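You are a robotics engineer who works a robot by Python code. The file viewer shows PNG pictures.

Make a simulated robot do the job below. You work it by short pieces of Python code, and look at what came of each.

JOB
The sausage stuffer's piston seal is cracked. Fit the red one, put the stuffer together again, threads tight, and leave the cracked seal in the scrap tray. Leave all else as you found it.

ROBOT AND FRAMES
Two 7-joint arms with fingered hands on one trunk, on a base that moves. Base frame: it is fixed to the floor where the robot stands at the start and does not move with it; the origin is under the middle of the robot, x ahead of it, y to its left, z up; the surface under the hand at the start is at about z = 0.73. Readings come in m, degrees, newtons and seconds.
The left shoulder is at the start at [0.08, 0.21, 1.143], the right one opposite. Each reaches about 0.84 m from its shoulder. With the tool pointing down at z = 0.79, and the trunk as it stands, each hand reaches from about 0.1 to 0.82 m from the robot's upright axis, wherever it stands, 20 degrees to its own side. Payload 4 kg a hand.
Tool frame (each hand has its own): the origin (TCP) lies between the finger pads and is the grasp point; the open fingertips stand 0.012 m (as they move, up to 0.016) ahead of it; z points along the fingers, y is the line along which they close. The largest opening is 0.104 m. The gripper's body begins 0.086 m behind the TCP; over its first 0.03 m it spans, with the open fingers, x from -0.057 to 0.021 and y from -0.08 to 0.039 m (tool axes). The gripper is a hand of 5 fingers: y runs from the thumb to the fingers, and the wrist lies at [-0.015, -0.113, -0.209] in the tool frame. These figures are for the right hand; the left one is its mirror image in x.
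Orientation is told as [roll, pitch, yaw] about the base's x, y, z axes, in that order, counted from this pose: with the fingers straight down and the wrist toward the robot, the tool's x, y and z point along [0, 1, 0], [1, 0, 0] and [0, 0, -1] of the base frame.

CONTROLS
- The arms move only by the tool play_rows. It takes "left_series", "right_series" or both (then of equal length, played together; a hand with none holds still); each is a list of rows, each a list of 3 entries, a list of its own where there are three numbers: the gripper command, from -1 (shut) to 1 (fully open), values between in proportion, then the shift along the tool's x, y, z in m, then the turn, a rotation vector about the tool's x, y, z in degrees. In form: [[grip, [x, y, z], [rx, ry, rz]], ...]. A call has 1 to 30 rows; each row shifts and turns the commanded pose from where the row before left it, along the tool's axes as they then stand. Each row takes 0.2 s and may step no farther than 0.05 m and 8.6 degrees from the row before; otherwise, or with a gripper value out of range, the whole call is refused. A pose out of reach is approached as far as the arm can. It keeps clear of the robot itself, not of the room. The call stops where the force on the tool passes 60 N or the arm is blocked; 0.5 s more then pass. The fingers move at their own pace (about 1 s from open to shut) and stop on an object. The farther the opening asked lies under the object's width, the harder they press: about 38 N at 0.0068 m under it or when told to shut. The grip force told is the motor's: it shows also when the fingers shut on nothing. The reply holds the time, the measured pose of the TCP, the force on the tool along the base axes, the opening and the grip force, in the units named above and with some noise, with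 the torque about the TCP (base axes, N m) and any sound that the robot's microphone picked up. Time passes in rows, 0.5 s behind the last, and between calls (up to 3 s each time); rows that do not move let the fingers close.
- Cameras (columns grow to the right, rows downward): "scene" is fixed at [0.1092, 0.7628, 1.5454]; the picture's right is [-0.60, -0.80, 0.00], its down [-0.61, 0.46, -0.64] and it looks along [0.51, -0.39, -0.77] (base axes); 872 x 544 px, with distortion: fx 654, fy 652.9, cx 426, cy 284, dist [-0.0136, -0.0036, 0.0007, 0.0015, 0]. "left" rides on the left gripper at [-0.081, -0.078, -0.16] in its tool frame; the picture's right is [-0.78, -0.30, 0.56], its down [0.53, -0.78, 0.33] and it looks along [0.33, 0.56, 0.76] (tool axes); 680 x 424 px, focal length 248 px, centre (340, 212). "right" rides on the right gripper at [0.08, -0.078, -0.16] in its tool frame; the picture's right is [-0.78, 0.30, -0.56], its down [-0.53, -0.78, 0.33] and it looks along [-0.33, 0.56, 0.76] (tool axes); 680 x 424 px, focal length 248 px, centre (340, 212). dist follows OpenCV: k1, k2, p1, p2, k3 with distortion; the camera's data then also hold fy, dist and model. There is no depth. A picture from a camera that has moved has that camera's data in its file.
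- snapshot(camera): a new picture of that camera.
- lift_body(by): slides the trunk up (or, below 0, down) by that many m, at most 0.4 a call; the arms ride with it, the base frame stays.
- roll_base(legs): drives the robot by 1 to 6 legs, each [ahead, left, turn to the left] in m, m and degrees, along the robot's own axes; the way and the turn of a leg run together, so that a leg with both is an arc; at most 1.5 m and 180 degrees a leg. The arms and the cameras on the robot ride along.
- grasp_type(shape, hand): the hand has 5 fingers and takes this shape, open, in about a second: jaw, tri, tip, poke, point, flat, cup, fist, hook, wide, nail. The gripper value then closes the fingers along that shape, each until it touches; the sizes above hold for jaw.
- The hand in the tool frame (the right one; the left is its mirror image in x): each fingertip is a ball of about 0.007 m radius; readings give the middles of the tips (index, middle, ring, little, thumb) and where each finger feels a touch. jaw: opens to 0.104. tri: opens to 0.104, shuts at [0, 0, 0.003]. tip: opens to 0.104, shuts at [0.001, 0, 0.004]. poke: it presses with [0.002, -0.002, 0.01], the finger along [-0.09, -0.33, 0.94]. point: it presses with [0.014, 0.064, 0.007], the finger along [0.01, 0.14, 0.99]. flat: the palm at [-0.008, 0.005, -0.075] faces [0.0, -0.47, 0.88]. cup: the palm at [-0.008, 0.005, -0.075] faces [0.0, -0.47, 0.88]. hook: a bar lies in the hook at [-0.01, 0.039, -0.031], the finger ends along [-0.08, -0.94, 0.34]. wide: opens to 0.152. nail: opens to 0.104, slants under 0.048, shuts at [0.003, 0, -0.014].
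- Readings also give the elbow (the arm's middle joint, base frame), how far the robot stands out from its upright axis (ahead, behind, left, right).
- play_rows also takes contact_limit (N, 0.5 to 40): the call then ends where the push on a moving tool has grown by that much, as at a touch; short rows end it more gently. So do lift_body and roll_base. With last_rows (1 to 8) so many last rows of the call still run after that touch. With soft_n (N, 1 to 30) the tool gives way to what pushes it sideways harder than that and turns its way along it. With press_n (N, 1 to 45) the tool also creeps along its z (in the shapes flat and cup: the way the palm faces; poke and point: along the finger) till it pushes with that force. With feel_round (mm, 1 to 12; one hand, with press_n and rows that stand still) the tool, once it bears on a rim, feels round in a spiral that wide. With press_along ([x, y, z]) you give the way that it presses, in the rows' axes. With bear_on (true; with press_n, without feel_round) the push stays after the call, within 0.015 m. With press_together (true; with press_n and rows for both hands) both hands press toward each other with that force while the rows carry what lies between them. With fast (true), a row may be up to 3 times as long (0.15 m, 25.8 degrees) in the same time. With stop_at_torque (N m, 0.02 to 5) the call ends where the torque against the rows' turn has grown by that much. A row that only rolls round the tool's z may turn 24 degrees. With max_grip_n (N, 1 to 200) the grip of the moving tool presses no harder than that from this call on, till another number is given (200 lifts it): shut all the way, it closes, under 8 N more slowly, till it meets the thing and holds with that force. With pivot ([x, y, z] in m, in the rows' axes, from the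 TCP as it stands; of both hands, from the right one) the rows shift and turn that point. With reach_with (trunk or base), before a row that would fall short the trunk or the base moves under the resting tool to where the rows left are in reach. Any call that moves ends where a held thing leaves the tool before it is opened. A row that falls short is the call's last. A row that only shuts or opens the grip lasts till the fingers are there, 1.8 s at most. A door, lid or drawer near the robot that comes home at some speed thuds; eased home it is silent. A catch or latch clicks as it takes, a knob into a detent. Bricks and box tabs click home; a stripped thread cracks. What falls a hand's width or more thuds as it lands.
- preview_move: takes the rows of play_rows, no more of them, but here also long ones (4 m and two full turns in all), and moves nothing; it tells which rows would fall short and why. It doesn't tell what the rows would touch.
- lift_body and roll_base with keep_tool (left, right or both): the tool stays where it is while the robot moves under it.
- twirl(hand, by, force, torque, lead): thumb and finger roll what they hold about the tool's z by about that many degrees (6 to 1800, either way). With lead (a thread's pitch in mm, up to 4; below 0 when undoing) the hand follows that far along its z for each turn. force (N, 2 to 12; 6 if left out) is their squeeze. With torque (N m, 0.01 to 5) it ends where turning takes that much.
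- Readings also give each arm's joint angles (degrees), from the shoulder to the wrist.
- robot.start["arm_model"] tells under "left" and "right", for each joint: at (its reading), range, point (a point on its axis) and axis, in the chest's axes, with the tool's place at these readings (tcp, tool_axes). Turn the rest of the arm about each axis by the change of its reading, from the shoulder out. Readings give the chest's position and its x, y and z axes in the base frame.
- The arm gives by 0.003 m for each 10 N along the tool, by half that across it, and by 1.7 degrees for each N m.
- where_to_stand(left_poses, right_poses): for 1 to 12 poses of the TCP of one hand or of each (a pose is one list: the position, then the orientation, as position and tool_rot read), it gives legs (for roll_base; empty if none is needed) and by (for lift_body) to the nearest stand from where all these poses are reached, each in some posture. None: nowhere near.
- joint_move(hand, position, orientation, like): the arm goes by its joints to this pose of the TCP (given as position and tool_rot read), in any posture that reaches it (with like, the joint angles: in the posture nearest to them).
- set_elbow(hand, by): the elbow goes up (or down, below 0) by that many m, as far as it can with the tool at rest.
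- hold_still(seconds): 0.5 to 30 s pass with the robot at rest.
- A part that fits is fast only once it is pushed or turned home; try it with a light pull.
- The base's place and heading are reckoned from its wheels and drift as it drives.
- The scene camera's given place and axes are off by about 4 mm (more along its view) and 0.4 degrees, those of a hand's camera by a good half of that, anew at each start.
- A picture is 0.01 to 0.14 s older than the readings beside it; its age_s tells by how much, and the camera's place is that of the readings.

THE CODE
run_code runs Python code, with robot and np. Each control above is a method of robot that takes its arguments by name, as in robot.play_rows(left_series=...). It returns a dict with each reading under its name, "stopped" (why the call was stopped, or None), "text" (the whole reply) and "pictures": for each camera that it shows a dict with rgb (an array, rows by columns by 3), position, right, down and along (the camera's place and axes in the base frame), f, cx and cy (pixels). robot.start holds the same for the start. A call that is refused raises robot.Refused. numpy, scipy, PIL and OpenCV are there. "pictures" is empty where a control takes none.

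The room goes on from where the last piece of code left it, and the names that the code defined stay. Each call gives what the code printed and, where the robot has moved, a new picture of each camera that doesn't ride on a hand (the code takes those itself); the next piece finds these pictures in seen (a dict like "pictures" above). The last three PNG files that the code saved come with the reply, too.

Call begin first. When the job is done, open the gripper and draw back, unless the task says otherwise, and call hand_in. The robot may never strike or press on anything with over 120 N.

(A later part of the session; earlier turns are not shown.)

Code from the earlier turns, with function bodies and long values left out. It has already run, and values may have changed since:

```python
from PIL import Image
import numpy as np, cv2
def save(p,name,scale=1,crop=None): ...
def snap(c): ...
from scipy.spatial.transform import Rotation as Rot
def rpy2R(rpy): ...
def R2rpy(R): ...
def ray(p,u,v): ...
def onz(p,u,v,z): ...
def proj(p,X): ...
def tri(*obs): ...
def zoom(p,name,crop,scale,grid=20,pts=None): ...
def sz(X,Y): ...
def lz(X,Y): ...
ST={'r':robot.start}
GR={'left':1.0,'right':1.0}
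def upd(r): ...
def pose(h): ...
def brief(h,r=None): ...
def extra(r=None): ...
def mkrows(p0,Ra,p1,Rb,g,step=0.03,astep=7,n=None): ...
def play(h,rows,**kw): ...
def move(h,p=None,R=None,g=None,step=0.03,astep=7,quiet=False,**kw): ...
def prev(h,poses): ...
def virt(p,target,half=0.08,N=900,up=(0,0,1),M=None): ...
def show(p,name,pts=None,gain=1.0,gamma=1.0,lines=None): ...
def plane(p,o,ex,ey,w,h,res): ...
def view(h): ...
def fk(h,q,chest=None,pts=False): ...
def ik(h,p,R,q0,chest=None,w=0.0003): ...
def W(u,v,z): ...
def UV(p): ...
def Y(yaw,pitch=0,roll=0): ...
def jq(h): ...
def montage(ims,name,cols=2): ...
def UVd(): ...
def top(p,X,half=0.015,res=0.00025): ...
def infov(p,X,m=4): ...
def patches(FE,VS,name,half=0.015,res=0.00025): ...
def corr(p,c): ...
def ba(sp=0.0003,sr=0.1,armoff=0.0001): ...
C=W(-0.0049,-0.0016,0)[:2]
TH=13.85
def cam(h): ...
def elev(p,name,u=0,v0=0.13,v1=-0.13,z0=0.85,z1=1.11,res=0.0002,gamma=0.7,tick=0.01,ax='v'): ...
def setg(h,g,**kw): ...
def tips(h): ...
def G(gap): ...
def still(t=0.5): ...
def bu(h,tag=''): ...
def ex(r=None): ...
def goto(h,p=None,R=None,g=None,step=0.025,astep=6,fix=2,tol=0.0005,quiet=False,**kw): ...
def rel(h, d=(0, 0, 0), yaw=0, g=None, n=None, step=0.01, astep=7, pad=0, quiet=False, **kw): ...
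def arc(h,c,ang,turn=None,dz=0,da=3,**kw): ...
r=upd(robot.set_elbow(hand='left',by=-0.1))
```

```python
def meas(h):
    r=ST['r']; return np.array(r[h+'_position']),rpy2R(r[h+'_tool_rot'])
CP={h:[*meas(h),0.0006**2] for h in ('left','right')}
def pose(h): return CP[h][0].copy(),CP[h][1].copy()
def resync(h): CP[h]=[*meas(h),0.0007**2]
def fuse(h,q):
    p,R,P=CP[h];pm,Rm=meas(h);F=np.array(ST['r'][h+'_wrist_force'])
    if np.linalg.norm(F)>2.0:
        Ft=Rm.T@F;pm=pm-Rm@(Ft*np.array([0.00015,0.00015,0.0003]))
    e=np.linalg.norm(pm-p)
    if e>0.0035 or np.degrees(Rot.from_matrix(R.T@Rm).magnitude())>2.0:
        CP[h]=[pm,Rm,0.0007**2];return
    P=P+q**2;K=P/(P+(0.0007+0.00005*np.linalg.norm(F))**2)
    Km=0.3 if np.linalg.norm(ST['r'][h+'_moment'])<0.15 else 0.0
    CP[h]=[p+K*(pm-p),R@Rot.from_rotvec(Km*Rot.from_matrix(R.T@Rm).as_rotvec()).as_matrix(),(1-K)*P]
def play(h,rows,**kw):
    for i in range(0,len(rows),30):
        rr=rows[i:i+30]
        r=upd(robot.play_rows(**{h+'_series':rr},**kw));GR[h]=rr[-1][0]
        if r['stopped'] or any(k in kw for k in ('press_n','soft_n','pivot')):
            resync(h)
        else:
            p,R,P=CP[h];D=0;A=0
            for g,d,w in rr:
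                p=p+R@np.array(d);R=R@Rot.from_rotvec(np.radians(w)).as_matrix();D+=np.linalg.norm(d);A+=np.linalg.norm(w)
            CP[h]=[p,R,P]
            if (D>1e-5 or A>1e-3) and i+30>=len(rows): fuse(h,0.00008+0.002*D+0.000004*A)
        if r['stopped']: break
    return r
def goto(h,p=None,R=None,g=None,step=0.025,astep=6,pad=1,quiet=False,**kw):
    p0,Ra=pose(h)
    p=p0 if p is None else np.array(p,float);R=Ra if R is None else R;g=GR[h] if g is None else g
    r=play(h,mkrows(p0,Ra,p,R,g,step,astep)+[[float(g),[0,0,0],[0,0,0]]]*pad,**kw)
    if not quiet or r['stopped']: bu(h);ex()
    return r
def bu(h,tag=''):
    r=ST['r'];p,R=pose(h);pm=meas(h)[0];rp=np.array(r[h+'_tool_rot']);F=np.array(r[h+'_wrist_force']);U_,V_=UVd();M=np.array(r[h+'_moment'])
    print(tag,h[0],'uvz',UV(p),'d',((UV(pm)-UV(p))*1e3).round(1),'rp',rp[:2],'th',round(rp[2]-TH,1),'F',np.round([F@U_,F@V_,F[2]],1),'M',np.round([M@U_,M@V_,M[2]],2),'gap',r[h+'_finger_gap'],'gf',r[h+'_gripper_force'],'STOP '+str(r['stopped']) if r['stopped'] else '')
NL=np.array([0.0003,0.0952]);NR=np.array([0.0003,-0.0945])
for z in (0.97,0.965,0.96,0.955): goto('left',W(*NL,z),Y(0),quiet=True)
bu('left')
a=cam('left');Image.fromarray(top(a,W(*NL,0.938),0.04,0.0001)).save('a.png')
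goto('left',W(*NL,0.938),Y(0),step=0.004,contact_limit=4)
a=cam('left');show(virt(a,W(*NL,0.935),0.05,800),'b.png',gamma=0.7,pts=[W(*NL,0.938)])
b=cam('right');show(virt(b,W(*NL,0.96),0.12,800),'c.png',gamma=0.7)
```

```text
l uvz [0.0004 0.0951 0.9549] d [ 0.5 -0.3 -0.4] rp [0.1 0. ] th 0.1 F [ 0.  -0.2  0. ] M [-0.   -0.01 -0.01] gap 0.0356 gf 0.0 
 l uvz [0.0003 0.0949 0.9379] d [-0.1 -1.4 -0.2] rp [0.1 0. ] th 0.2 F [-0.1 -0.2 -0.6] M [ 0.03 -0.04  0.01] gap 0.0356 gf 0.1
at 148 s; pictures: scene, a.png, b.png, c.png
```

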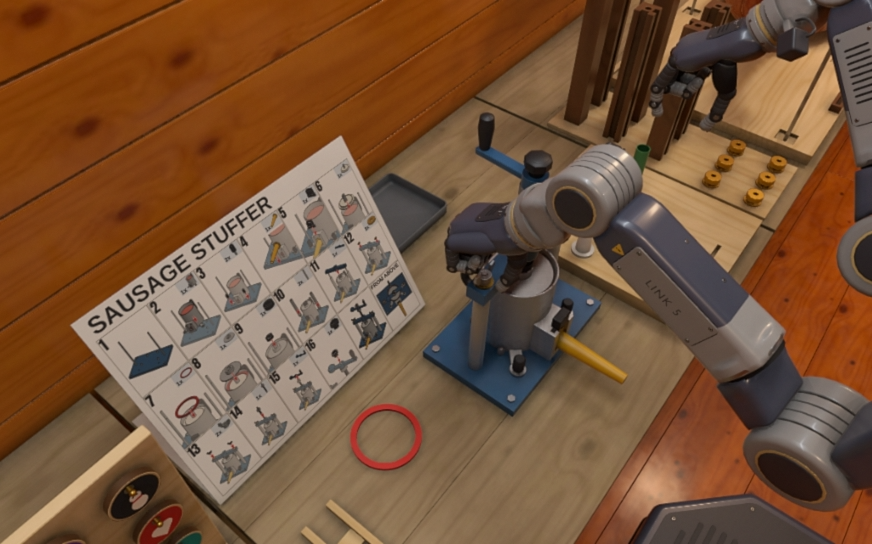

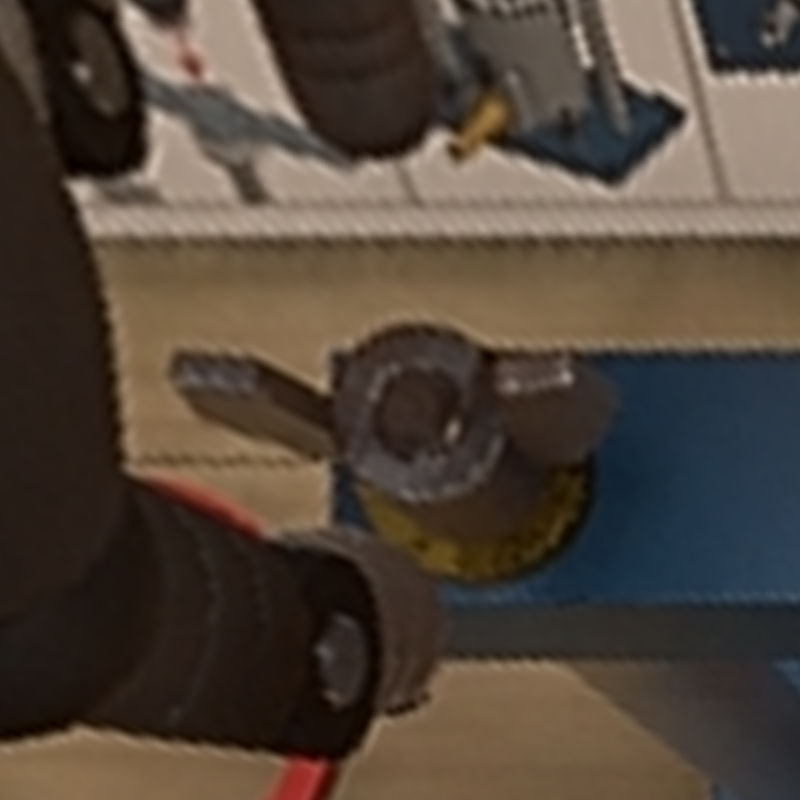

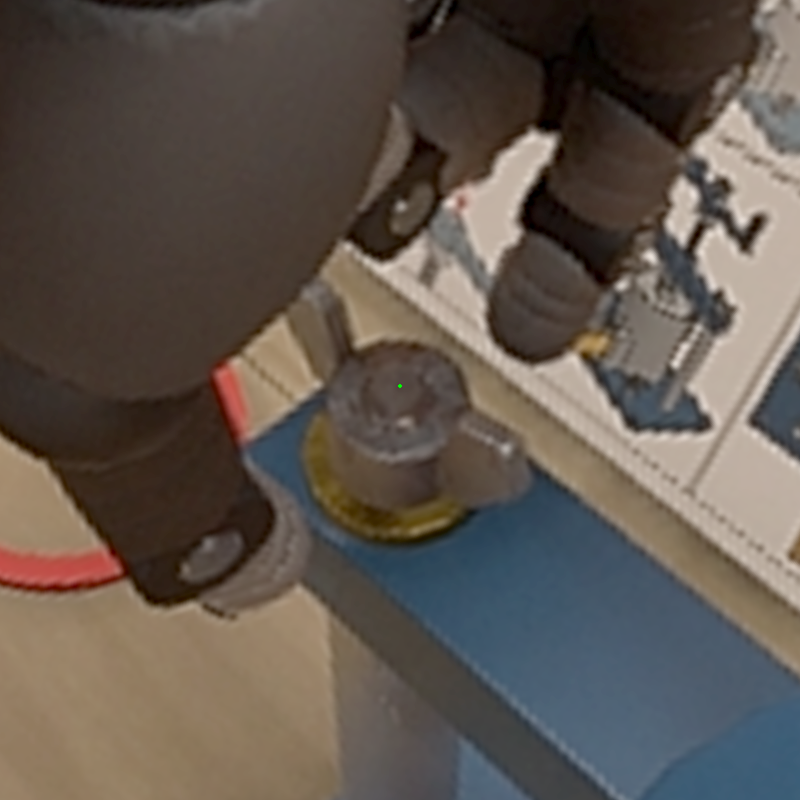

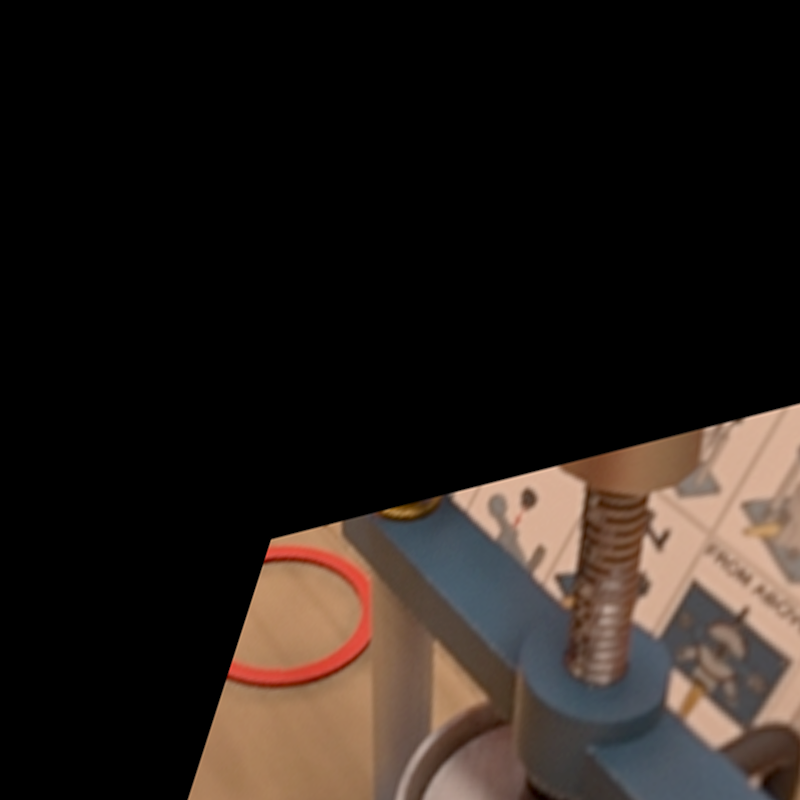

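```python
setg('left',-1,max_grip_n=20);still(0.5);bu('left');ex();tips('left')
a=cam('left');i1=top(a,W(*NL,0.938),0.035,0.00015)
for i in range(5):
    r=rel('left',yaw=5,astep=2.5,stop_at_torque=0.8)
    if r['stopped']:break
a=cam('left');i2=top(a,W(*NL,0.938),0.035,0.00015)
montage([i1,i2],'a.png')
```

```text
l uvz [0.0003 0.0949 0.9379] d [ 1.2 -2.8 -0.6] rp [ 0.1 -0.1] th 0.1 F [ 2.7 -4.  -0.8] M [ 0.   -0.07  0.01] gap 0.0095 gf 20.0 
  > left_mean force: [2.91, -2.64, -0.24]
  > left_touch: [[0.0009, 0.007, 0.0034], -, -, -, [0.0009, -0.0084, 0.0023]]
  > right_mean force: [0.04, -0.14, -0.36]
  tips [[-0.0011, 0.011, 0.0038], [0.0085, -0.0033, -0.056], [0.0243, -0.0074, -0.0639], [0.0354, -0.0081, -0.0699], [-0.0011, -0.0127, 0.0021]] gap 0.0095
 l uvz [0.0004 0.0946 0.9379] d [ 0.9 -2.3 -0.5] rp [-0.1 -0.3] th 4.5 F [ 2.4 -3.4  0.4] M [-0.02 -0.05 -0.03] gap 0.0094 gf 19.9 
  > left_touch: [[-0.0003, 0.007, 0.0044], -, -, -, [0.0002, -0.0078, 0.0013]]
 l uvz [0.0004 0.0944 0.9378] d [ 1.  -2.4 -0.3] rp [ 0.  -0.1] th 9.8 F [ 2.6 -5.  -0.3] M [-0.05 -0.05 -0.07] gap 0.0093 gf 20.2 
  > left_touch: [[-0.0002, 0.0073, 0.0038], -, -, -, [0.0006, -0.0083, 0.0021]]
 l uvz [0.0006 0.0942 0.9378] d [ 1.4 -3.2  0.2] rp [-0.2 -0.4] th 14.6 F [ 2.5 -4.6  0.7] M [-0.02 -0.04 -0.03] gap 0.0092 gf 20.5 
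  > left_touch: [[0.0005, 0.0071, 0.0039], -, -, -, [0.0015, -0.008, 0.0023]]
 l uvz [0.0007 0.0939 0.9378] d [ 1.8 -3.2  0.2] rp [ 0.  -0.2] th 19.2 F [ 3.3 -6.1  0.2] M [ 0.01 -0.05 -0.15] gap 0.0088 gf 20.1 
  > left_touch: [[-0.0016, 0.007, 0.0039], -, -, -, [0.0012, -0.0079, 0.0024]]
 l uvz [0.0007 0.0937 0.9378] d [ 0.9 -2.9 -0.1] rp [-0.3 -0.3] th 24.2 F [ 4.  -6.2 -0.1] M [-0.07 -0.08 -0.06] gap 0.0089 gf 20.3 
  > left_touch: [[-0.0014, 0.0075, 0.0046], -, -, -, [0.0013, -0.0086, 0.0022]]
at 154 s; pictures: scene, a.png
```

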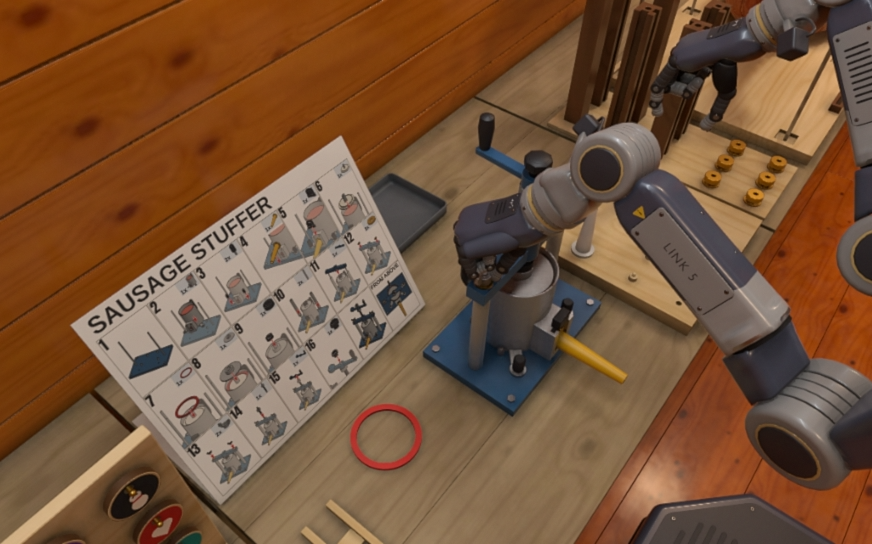

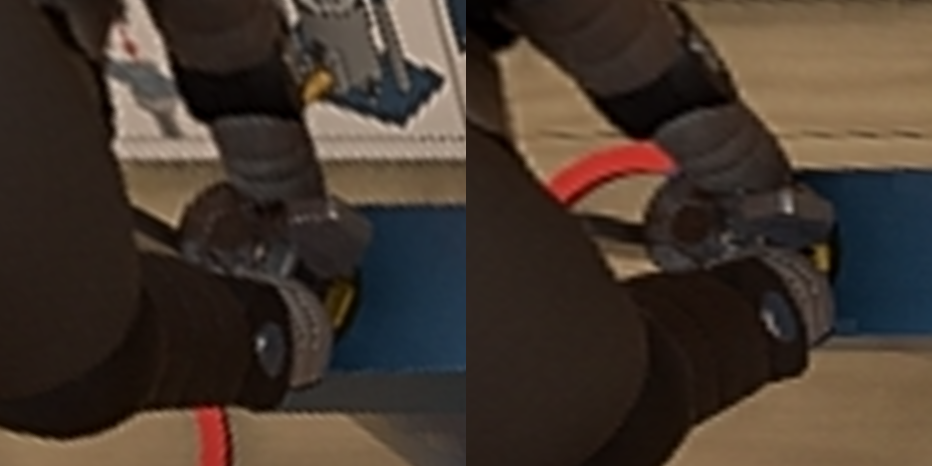

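```python
setg('left',G(0.034));goto('left',W(*NL,0.938),Y(0),astep=4)
a=cam('left');i0=top(a,W(*NL,0.938),0.035,0.00015);ims=[i0]
def touch(h):
    t=ST['r'].get(h+'_touch');return t
def mF(h):
    F=np.array(ST['r'][h+'_mean force']);U_,V_=UVd();return np.round([F@U_,F@V_,F[2]],2)
for v in (0.094,0.096,0.098,0.100):
    goto('left',W(0.0010,v,0.938),Y(0),quiet=True)
    setg('left',-1,max_grip_n=8);still(1.0);bu('left');print('   mF',mF('left'),touch('left'),ST['r']['left_fingertips'][0],ST['r']['left_fingertips'][4])
    ims.append(top(cam('left'),W(*NL,0.938),0.035,0.00015))
    setg('left',G(0.030))
montage(ims,'a.png',3)
```

```text
l uvz [0.0002 0.0953 0.9383] d [-0.2  0.5  1.1] rp [0.3 0.2] th 0.5 F [-0.4 -0.1  0.5] M [0. 0. 0.] gap 0.035 gf 0.0 
 l uvz [0.0009 0.094  0.938 ] d [-0.4  0.2 -0.1] rp [0.2 0.2] th 0.5 F [ 0.6 -0.2  0.4] M [ 0.01 -0.02  0.02] gap 0.0116 gf 8.1 
   mF [ 0.55 -0.03 -0.06] [[-0.0002, 0.0086, 0.0043], None, None, None, [-0.0011, -0.01, 0.0032]] [-0.0012, 0.012, 0.0035] [0.0001, -0.0144, 0.0025]
 l uvz [0.001 0.096 0.938] d [ 0.3 -0.5  0.2] rp [-0.1 -0.2] th -0.2 F [ 1.6  0.3 -0.1] M [-0.03 -0.05 -0.03] gap 0.0144 gf 7.8 
   mF [ 1.57 -0.14  0.01] [[-0.0005, 0.0084, 0.0035], None, None, None, [-0.001, -0.011, 0.0026]] [-0.0016, 0.0118, 0.0038] [-0.0001, -0.0162, 0.0028]
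 l uvz [0.001  0.0981 0.9381] d [0.2 0.9 0.2] rp [-0.1 -0.2] th -0.2 F [-0.3 -0.2  0.3] M [ 0.02 -0.01  0.02] gap 0.0109 gf 8.4 
   mF [-0.37  1.04  0.14] [[-0.0022, 0.0079, 0.004], None, None, None, [-0.0008, -0.0085, 0.0031]] [-0.0004, 0.0124, 0.0044] [0.0009, -0.0143, 0.0027]
 l uvz [0.0009 0.0999 0.9377] d [ 1.2 -0.1 -0.6] rp [-0.1 -0.2] th -0.0 F [ 1.7  3.  -0.6] M [ 0.03 -0.01  0.01] gap 0.0085 gf 8.1 
   mF [ 1.75  2.   -0.13] [[-0.0033, 0.0075, 0.0053], None, None, None, [-0.0025, -0.0089, 0.0034]] [-0.0016, 0.011, 0.0045] [0.0004, -0.0143, 0.0029]
at 177 s; pictures: scene, a.png
```

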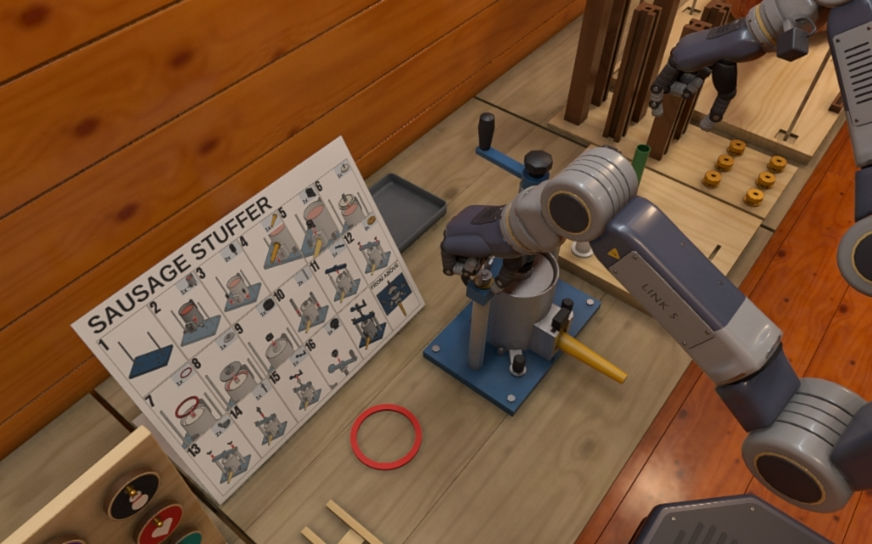

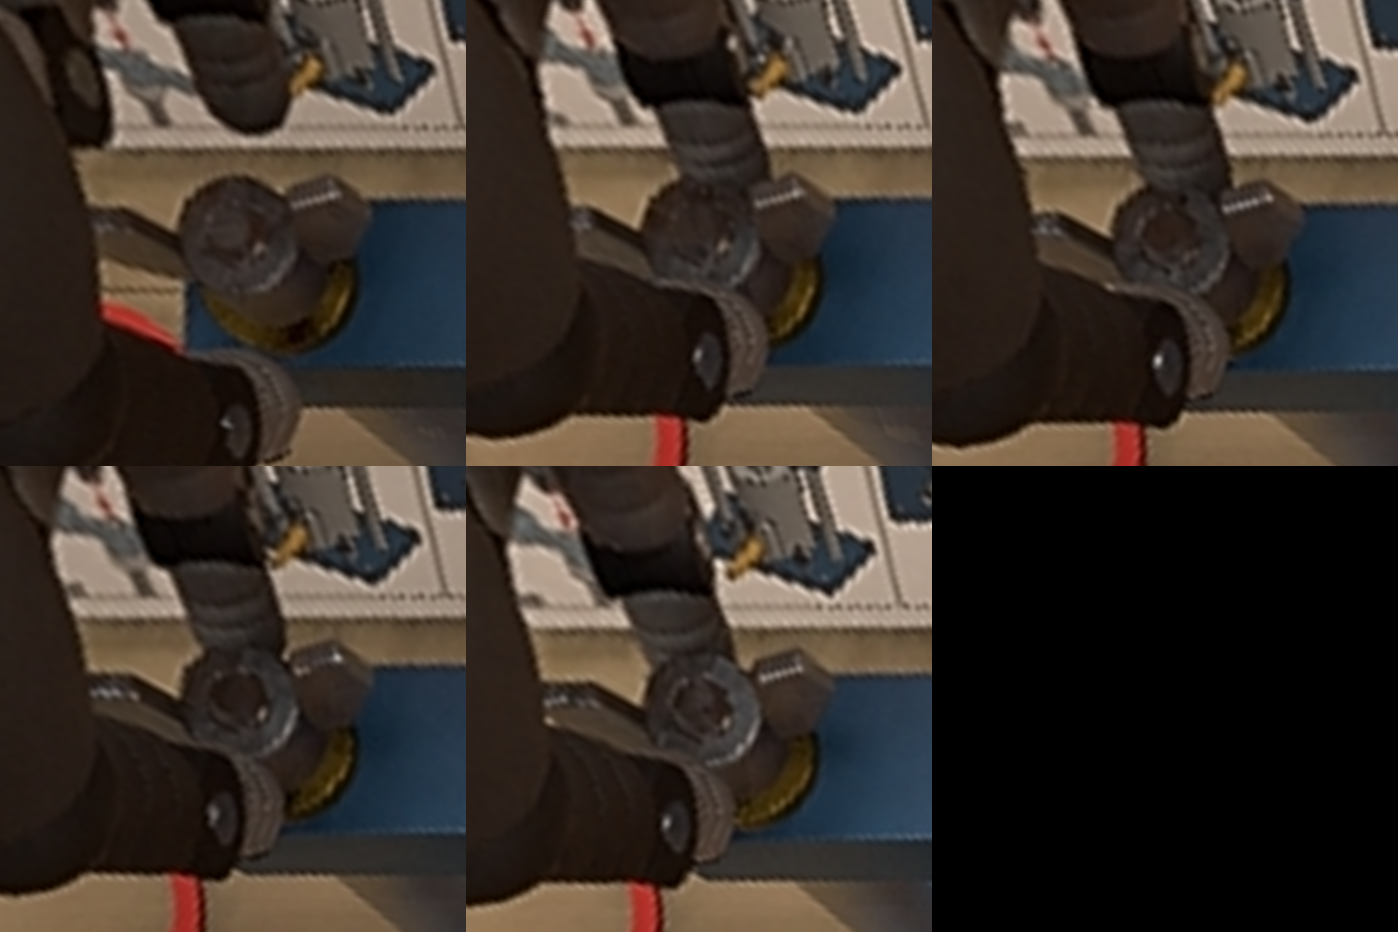

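```python
NL=np.array([0.0010,0.0955])
def nutview(h,N,z,half=0.035,res=0.00015):
    a=cam(h);im=top(a,W(*N,z),half,res);im=(255*(im/255.)**0.75).astype(np.uint8);n=im.shape[0]
    im[n//2,::8]=(0,255,0);im[::8,n//2]=(0,255,0);return im
def pulltest(h,d=0.002):
    still(0.5);f0=mF(h);rel(h,(0,0,d),n=2,pad=1,quiet=True);still(0.6);f1=mF(h);rel(h,(0,0,-d),n=2,quiet=True)
    print('   pull',f0,f1);return f0[2]-f1[2]
ims=[]
setg('left',G(0.05));goto('left',W(*NL,0.938),Y(-15),quiet=True)
setg('left',G(0.028));setg('left',-1,max_grip_n=8);bu('left')
for i in range(3): r=rel('left',yaw=15,astep=5,stop_at_torque=0.6)
pulltest('left')
setg('left',G(0.052));ims.append(nutview('left',NL,0.946))
goto('left',W(*NL,0.939),Y(-60),astep=8);jq('left');ims.append(nutview('left',NL,0.946))
goto('left',W(*NL,0.939),Y(-90),astep=4,contact_limit=4);jq('left');ims.append(nutview('left',NL,0.946))
montage(ims,'a.png',3)
show(virt(cam('right'),W(0,0.05,0.99),0.12,800),'b.png',gamma=0.7)
```

```text
l uvz [0.0012 0.0954 0.9382] d [ 0.1  0.5 -0.7] rp [0.  0.2] th -15.0 F [ 0.1  0.2 -0.1] M [0.   0.   0.02] gap 0.0135 gf 7.6 
 l uvz [0.0012 0.0954 0.9381] d [ 0.  -0.1 -0.6] rp [-0.3  0.3] th 0.1 F [ 1.6 -0.1  0.4] M [-0.01 -0.01 -0.02] gap 0.0127 gf 8.2 
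  > left_touch: [[-0.0007, 0.0071, 0.0036], -, -, -, [0.0005, -0.0105, 0.002]]
 l uvz [0.0012 0.0954 0.938 ] d [ 0.   0.2 -0.4] rp [-0.2  0.1] th 15.4 F [-0.7  2.   0.3] M [-0.01  0.01 -0.03] gap 0.0127 gf 8.1 
  > left_touch: [[0.0002, 0.0074, 0.0031], -, -, -, [-0.0004, -0.0099, 0.0031]]
 l uvz [0.0012 0.0955 0.9379] d [-0.2  0.7 -0.3] rp [0.3 0.4] th 30.2 F [-0.   2.   1.2] M [-0.05 -0.02 -0.06] gap 0.0132 gf 8.0 
  > left_touch: [[0.0003, 0.007, 0.0038], -, -, -, [0.0002, -0.0099, 0.0028]]
   pull [-0.52  2.07 -0.13] [-1.73  2.21 -0.76]
 l uvz [0.0013 0.0955 0.9397] d [0.6 0.  1.2] rp [ 0.1 -0.3] th -60.0 F [-0.3 -0.2 -0.2] M [-0.04  0.01  0.01] gap 0.0523 gf 0.0 
  q [-3.9, 37.7, 12.7, 72.1, 26.3, -92.9, -62.5] elbow [-0.3182  0.1559  1.0341]
 l uvz [0.0008 0.0957 0.9386] d [-0.4  0.4 -1. ] rp [-0.1 -0.2] th -89.6 F [0.1 0.2 0. ] M [-0.03  0.06 -0.02] gap 0.0523 gf 0.1 
  q [0.9, 48.8, 7.3, 52.8, 32.4, -103.3, -88.5] elbow [-0.2741  0.1718  1.0689]
at 194 s; pictures: scene, a.png, b.png
```

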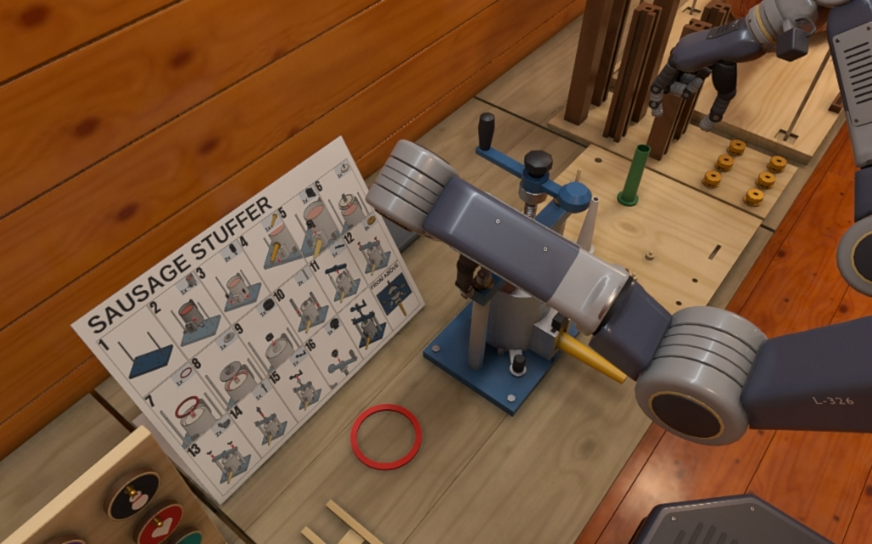

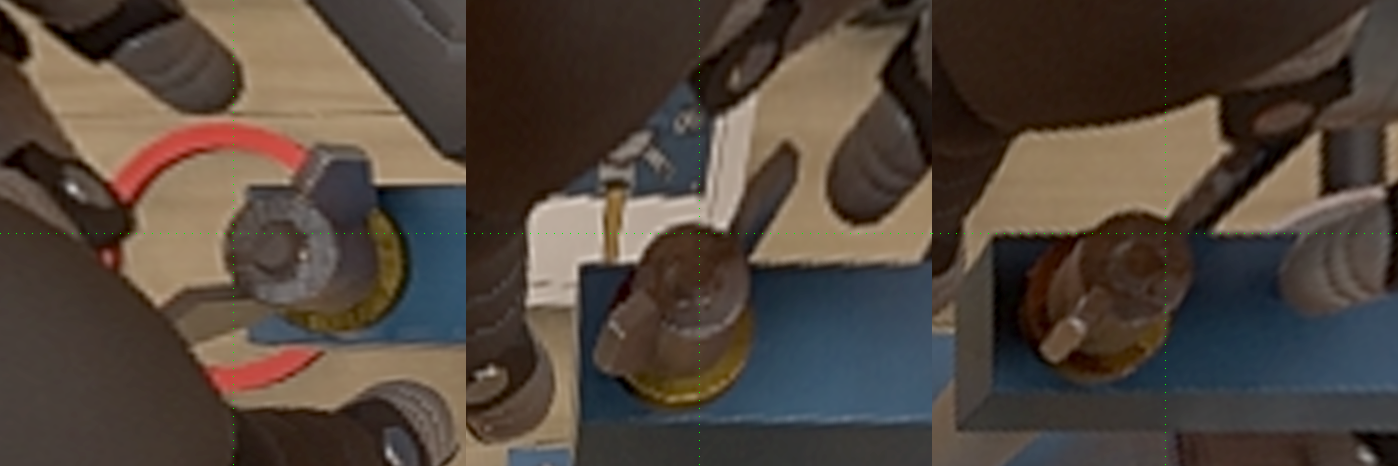

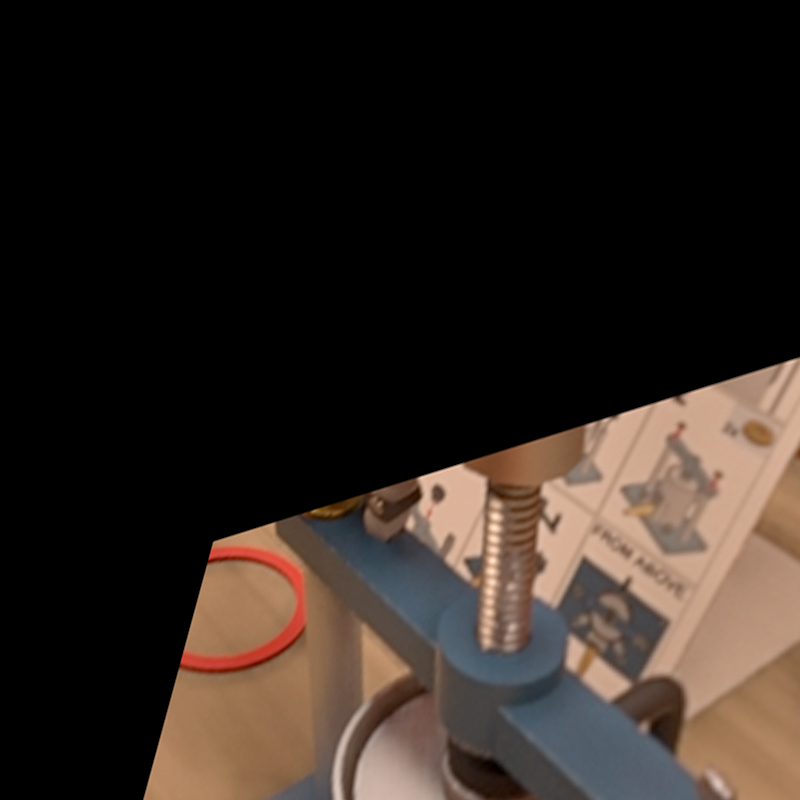

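```python
goto('right',W(-0.10,-0.17,0.99),Y(5,-25),g=-0.6,quiet=True)
goto('right',W(-0.08,-0.12,0.915),Y(8,-42),step=0.015);jq('right')
def side(h,N,z=0.94,half=0.035,n=466):
    v=virt(cam(h),W(*N,z),half,n);im=(255*(v['rgb']/255.)**0.7).astype(np.uint8)
    for zz in np.arange(0.92,0.9601,0.005):
        u,vv=proj(v,W(*N,zz))[0].round().astype(int)
        if 0<vv<n-1: im[vv,u-1:u+2]=(0,255,0)
    return im
ims=[side('right',NL)]
goto('left',W(*NL,0.939),Y(-115),astep=4,contact_limit=4);jq('left')
show(virt(cam('right'),W(0,0.05,0.99),0.12,800),'b.png',gamma=0.7)
setg('left',G(0.028));setg('left',-1,max_grip_n=8);bu('left');ims.append(side('right',NL))
for i in range(5):
    r=rel('left',(0,0,0.0002),yaw=29,astep=5,stop_at_torque=0.6)
    if r['stopped']:break
setg('left',G(0.052));ims.append(side('right',NL));ims.append(nutview('left',NL,0.946))
montage(ims,'a.png',2)
```

```text
r uvz [-0.0803 -0.12    0.9152] d [-0.4 -0.1  0.3] rp [ -0.1 -41.8] th 7.6 F [0.4 0.4 0.5] M [ 0.02 -0.    0.03] gap 0.0207 gf 0.2 
  q [-61.5, -18.0, 26.2, 101.3, -67.9, -28.8, 79.9] elbow [-0.5439 -0.343   1.005 ]
 l uvz [0.0008 0.0956 0.9388] d [-0.6  0.4 -0.8] rp [ 0.  -0.1] th -115.0 F [ 0.8 -0.9  0.5] M [-0.01  0.01  0.01] gap 0.0523 gf 0.1 
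  q [1.8, 59.7, 1.0, 33.3, 33.4, -108.6, -111.0] elbow [-0.2391  0.1794  1.1143]
 l uvz [0.0008 0.0956 0.9388] d [-0.5  0.4 -1.1] rp [ 0.  -0.1] th -114.8 F [ 0.4 -0.7  0.6] M [-0.02  0.    0.02] gap 0.015 gf 8.3 
 l uvz [0.0007 0.0957 0.9387] d [-0.4  0.2 -0.8] rp [-0.4  0.2] th -86.2 F [0.3 0.2 0. ] M [-0.04  0.02 -0.08] gap 0.0143 gf 8.3 
  > left_touch: [[-0.0015, 0.0082, 0.0038], -, -, -, [-0.0003, -0.0074, 0.003]]
 l uvz [0.0008 0.0955 0.9389] d [ 0.4 -0.5  0.4] rp [0.1 0. ] th -57.0 F [-1.4  1.7  0.6] M [ 0.02 -0.03 -0.04] gap 0.0133 gf 7.7 
  > left_touch: [[0.0001, 0.0081, 0.0039], -, -, -, [-0.0006, -0.0088, 0.0029]]
 l uvz [0.0009 0.0954 0.9391] d [-0.  -0.2 -0. ] rp [ 0.  -0.2] th -28.0 F [-2.1  1.9 -0.4] M [-0.01  0.   -0.02] gap 0.0133 gf 7.9 
  > left_touch: [[-0.0002, 0.0083, 0.0038], -, -, -, [-0.0014, -0.009, 0.0029]]
 l uvz [0.0011 0.0955 0.9393] d [0.5 0.5 0.3] rp [-0.3 -0.1] th 0.7 F [-2.9  1.4  1.4] M [ 0.01 -0.   -0.03] gap 0.0133 gf 8.3 
  > left_touch: [[0.0, 0.0084, 0.0038], -, -, -, [-0.0003, -0.0083, 0.0032]]
 l uvz [0.0013 0.0954 0.9396] d [0.2 0.1 0.5] rp [-0.1 -0.2] th 29.8 F [-2.5  1.1  0. ] M [ 0.04  0.02 -0.07] gap 0.0129 gf 7.7 
  > left_touch: [[-0.0002, 0.0085, 0.0041], -, -, -, [-0.0013, -0.009, 0.0033]]
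at 212 s; pictures: scene, b.png, a.png
```

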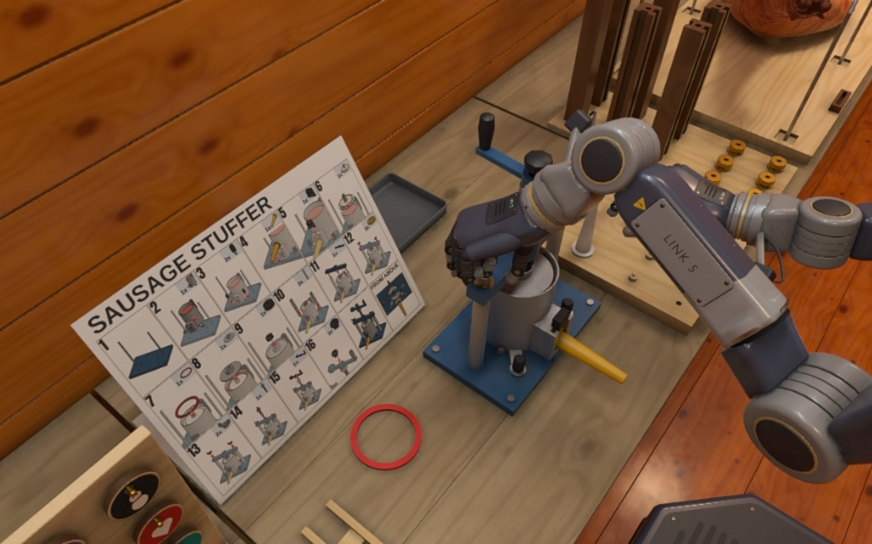

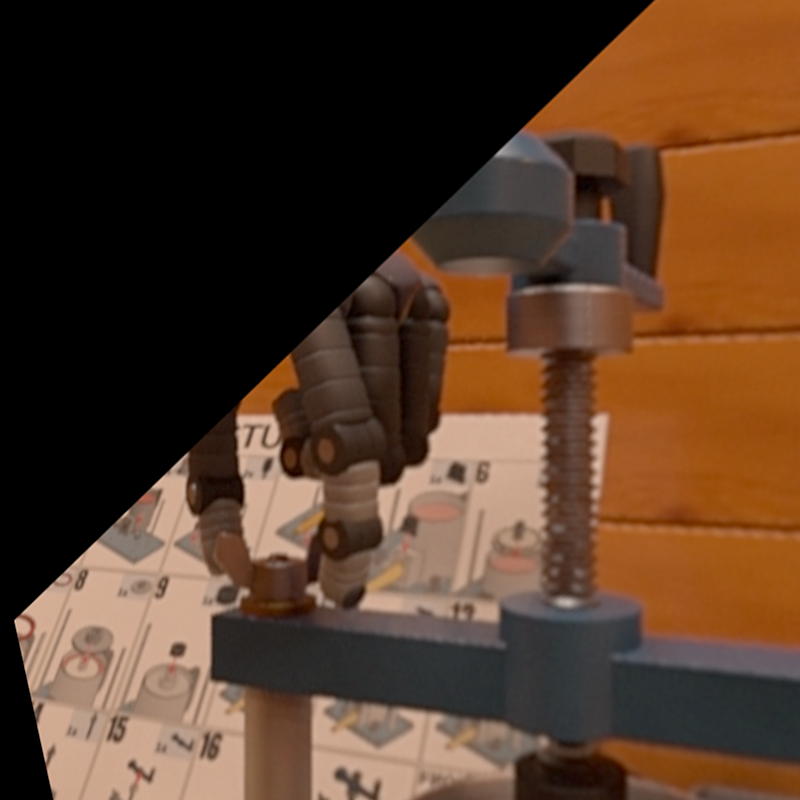

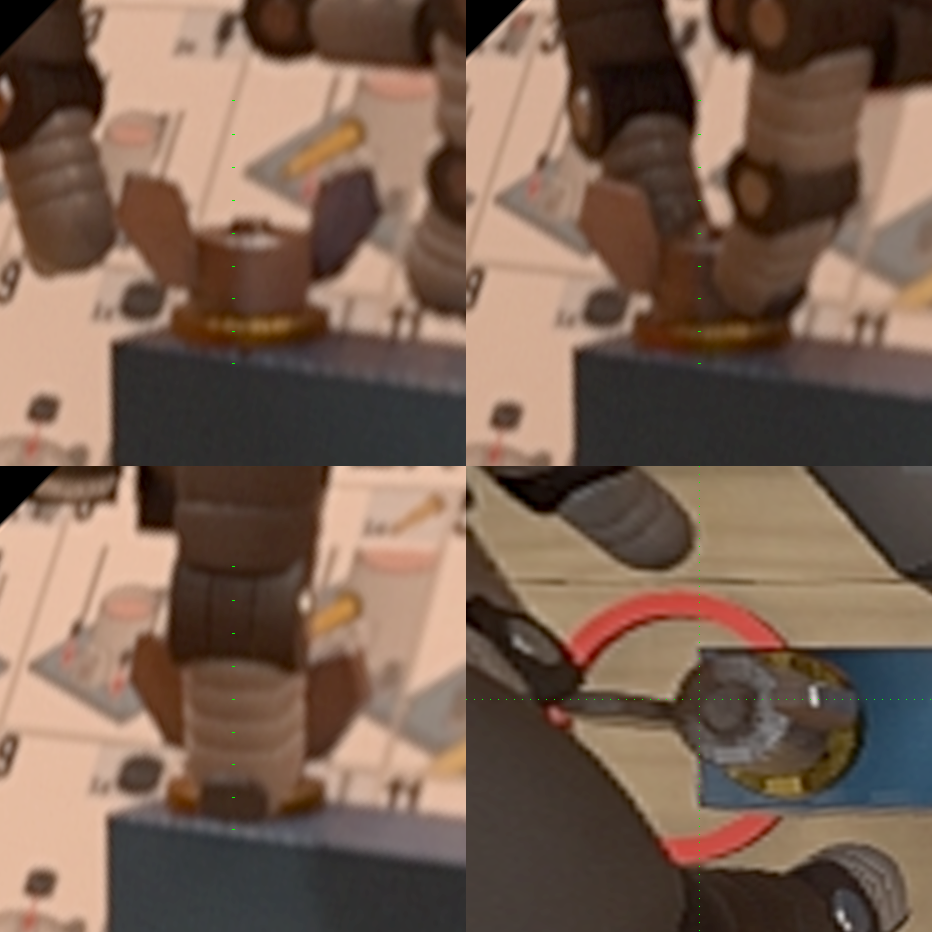

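```python
def stroke(h,N,z,t0,t1,dz=0.0,F=8,tq=0.6,openafter=True,verbose=False,pre=None,da=6):
    goto(h,W(*N,z),Y(t0),g=G(0.052),astep=8,quiet=True)
    if pre is not None: pre()
    setg(h,G(0.028));setg(h,-1,max_grip_n=F);g0=ST['r'][h+'_finger_gap'];t=touch(h)
    if g0>0.019 or g0<0.008:
        print('odd gap',g0,t);return False
    r=rel(h,(0,0,dz),yaw=t1-t0,astep=da,stop_at_torque=tq,quiet=True,pad=3)
    bu(h,'%d>%d g0 %.4f'%(t0,t1,g0));print('    mF',mF(h) if h+'_mean force' in r else '', touch(h) if verbose else '')
    if 'sound' in r['text']: ex()
    if openafter and not r['stopped']: setg(h,G(0.052))
    return not r['stopped']
ims=[];ims2=[]
pre=lambda: ims2.append(side('right',NL))
for k in range(2):
    if not stroke('left',NL,0.939+0.0007*k,-30,30,0.0003): break
    ims.append(nutview('left',NL,0.946))
    if not stroke('left',NL,0.9393+0.0007*k,-115,30,0.0005,pre=pre): break
    ims.append(nutview('left',NL,0.946))
goto('left',None,Y(-70),astep=8,quiet=True);pre()
montage(ims+ims2,'a.png',4)
```

```text
-30>30 g0 0.0127 l uvz [0.0012 0.0953 0.9389] d [-0.  -0.2 -0.4] rp [0.1 0.1] th 30.2 F [-1.   1.5  1. ] M [ 0.02 -0.01 -0.07] gap 0.0121 gf 8.4 
    mF [-0.78  1.55  1.14] 
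-115>30 g0 0.0130 l uvz [0.0014 0.0955 0.9388] d [ 0.2  0.1 -0.4] rp [0.  0.1] th 29.8 F [-0.8  2.8  1. ] M [ 0.01 -0.04 -0.05] gap 0.0115 gf 7.7 
    mF [-0.66  2.46  1.67] 
-30>30 g0 0.0160 l uvz [0.0007 0.0948 0.9396] d [-0.4 -0.5 -0.4] rp [-0.1  0.3] th 29.8 F [-2.7  1.2  1.1] M [0.01 0.01 0.  ] gap 0.0141 gf 8.2 
    mF [-1.89  1.67  0.98] 
-115>30 g0 0.0158 l uvz [0.0012 0.0959 0.9398] d [-1.2  0.6 -0. ] rp [-0.1 -0.1] th 30.0 F [-2.4  1.   0.6] M [ 0.03 -0.02 -0.03] gap 0.0128 gf 8.4 
    mF [-3.47  1.1   0.42]
at 263 s; pictures: scene, a.png
```

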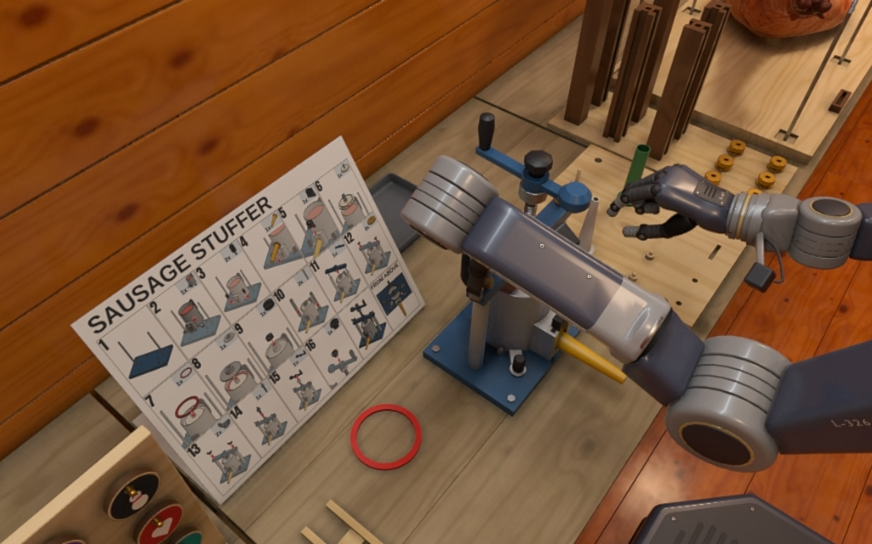

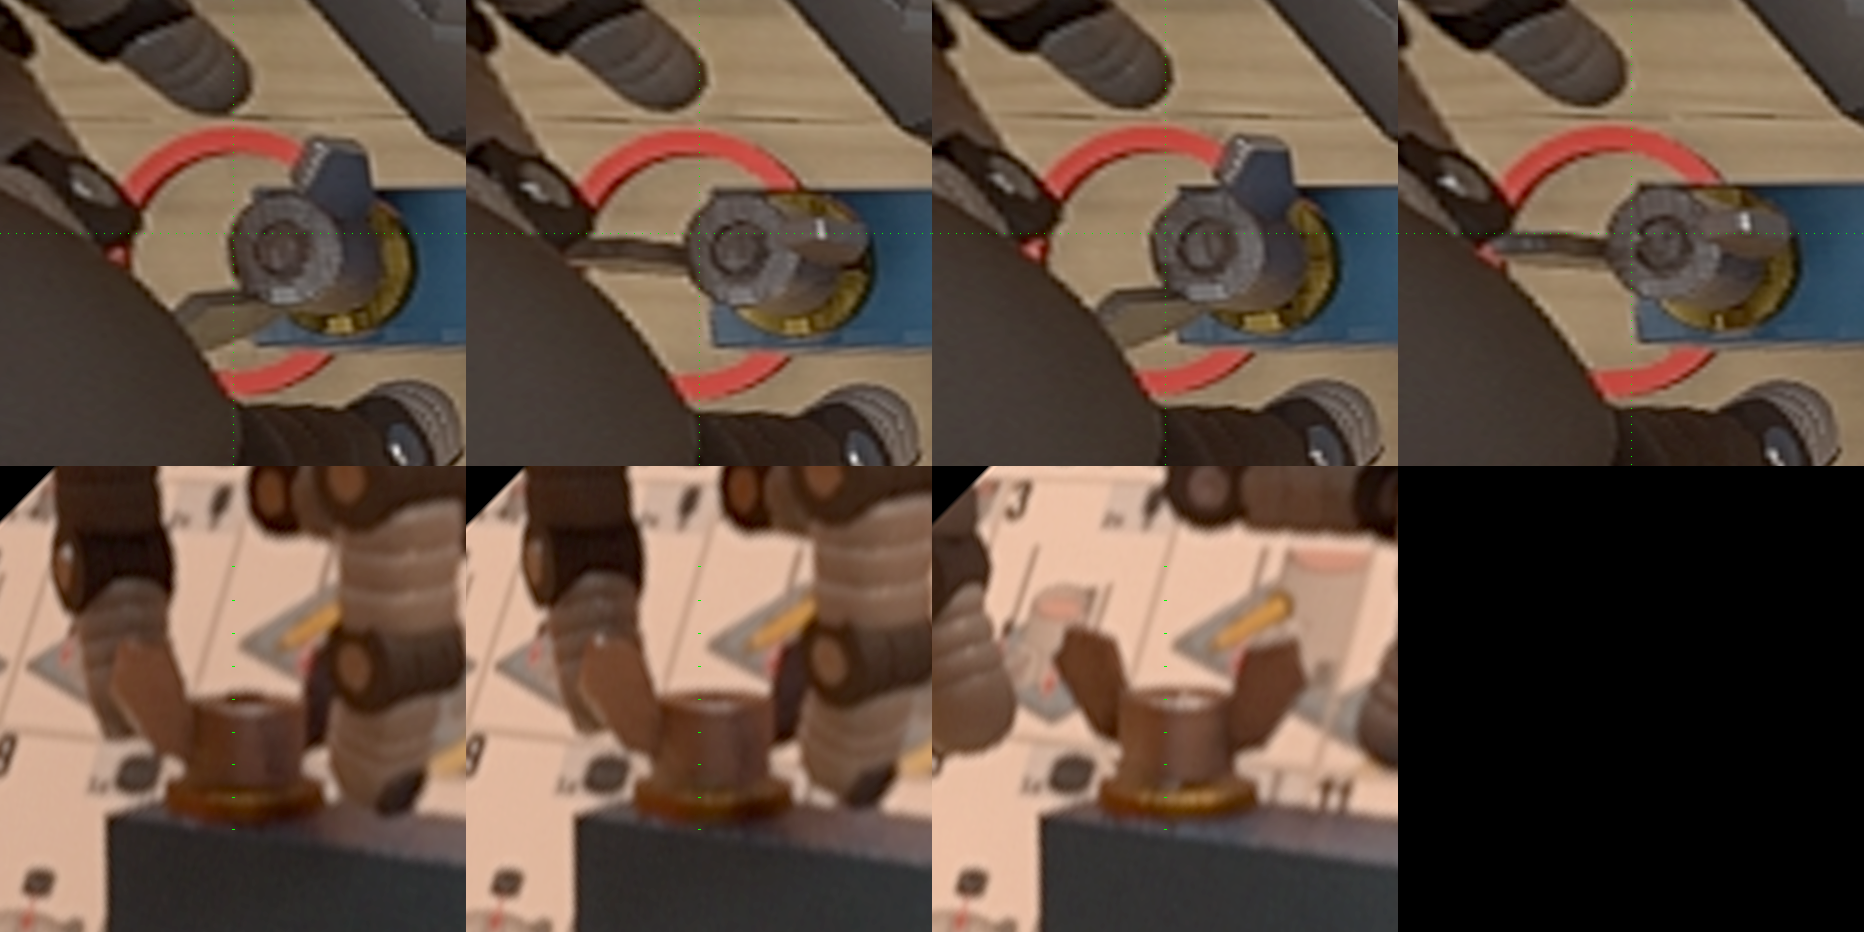

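```python
def pulltest(h,d=0.004,back=True):
    still(0.8);f0=mF(h);rel(h,(0,0,d),n=4,pad=1,quiet=True);still(0.8);f1=mF(h);t=touch(h)
    print('   pull',f0,f1,t)
    return f0[2]-f1[2]
ims=[];ims2=[]
ok=stroke('left',NL,0.9405,-30,30,0.0003) and stroke('left',NL,0.941,-115,30,0.0006,pre=pre,openafter=False)
if ok:
    ims.append(nutview('left',NL,0.946));ims2.append(side('right',NL))
    d=pulltest('left');ims.append(nutview('left',NL,0.946));ims2.append(side('right',NL))
montage(ims+ims2,'a.png',3)
```

```text
-30>30 g0 0.0132 l uvz [0.0007 0.0957 0.9408] d [-0.5  0.3 -0. ] rp [0.2 0.1] th 30.4 F [-2.8  1.7  0.4] M [-0.    0.03 -0.01] gap 0.0121 gf 7.7 
    mF [-2.11  1.21 -0.11] 
-115>30 g0 0.0131 l uvz [0.001  0.0957 0.9409] d [-0.4  0.8 -0.7] rp [-0.3 -0.2] th 30.2 F [-2.1  2.2 -0.1] M [ 0.02  0.01 -0.02] gap 0.0122 gf 8.1 
    mF [-1.74  2.3  -0.35] 
   pull [-1.78  1.96  0.08] [-3.09  1.83 -3.17] [[-0.0007, 0.0076, 0.0038], None, None, None, [-0.0006, -0.009, 0.0033]]
at 288 s; pictures: scene, a.png
```

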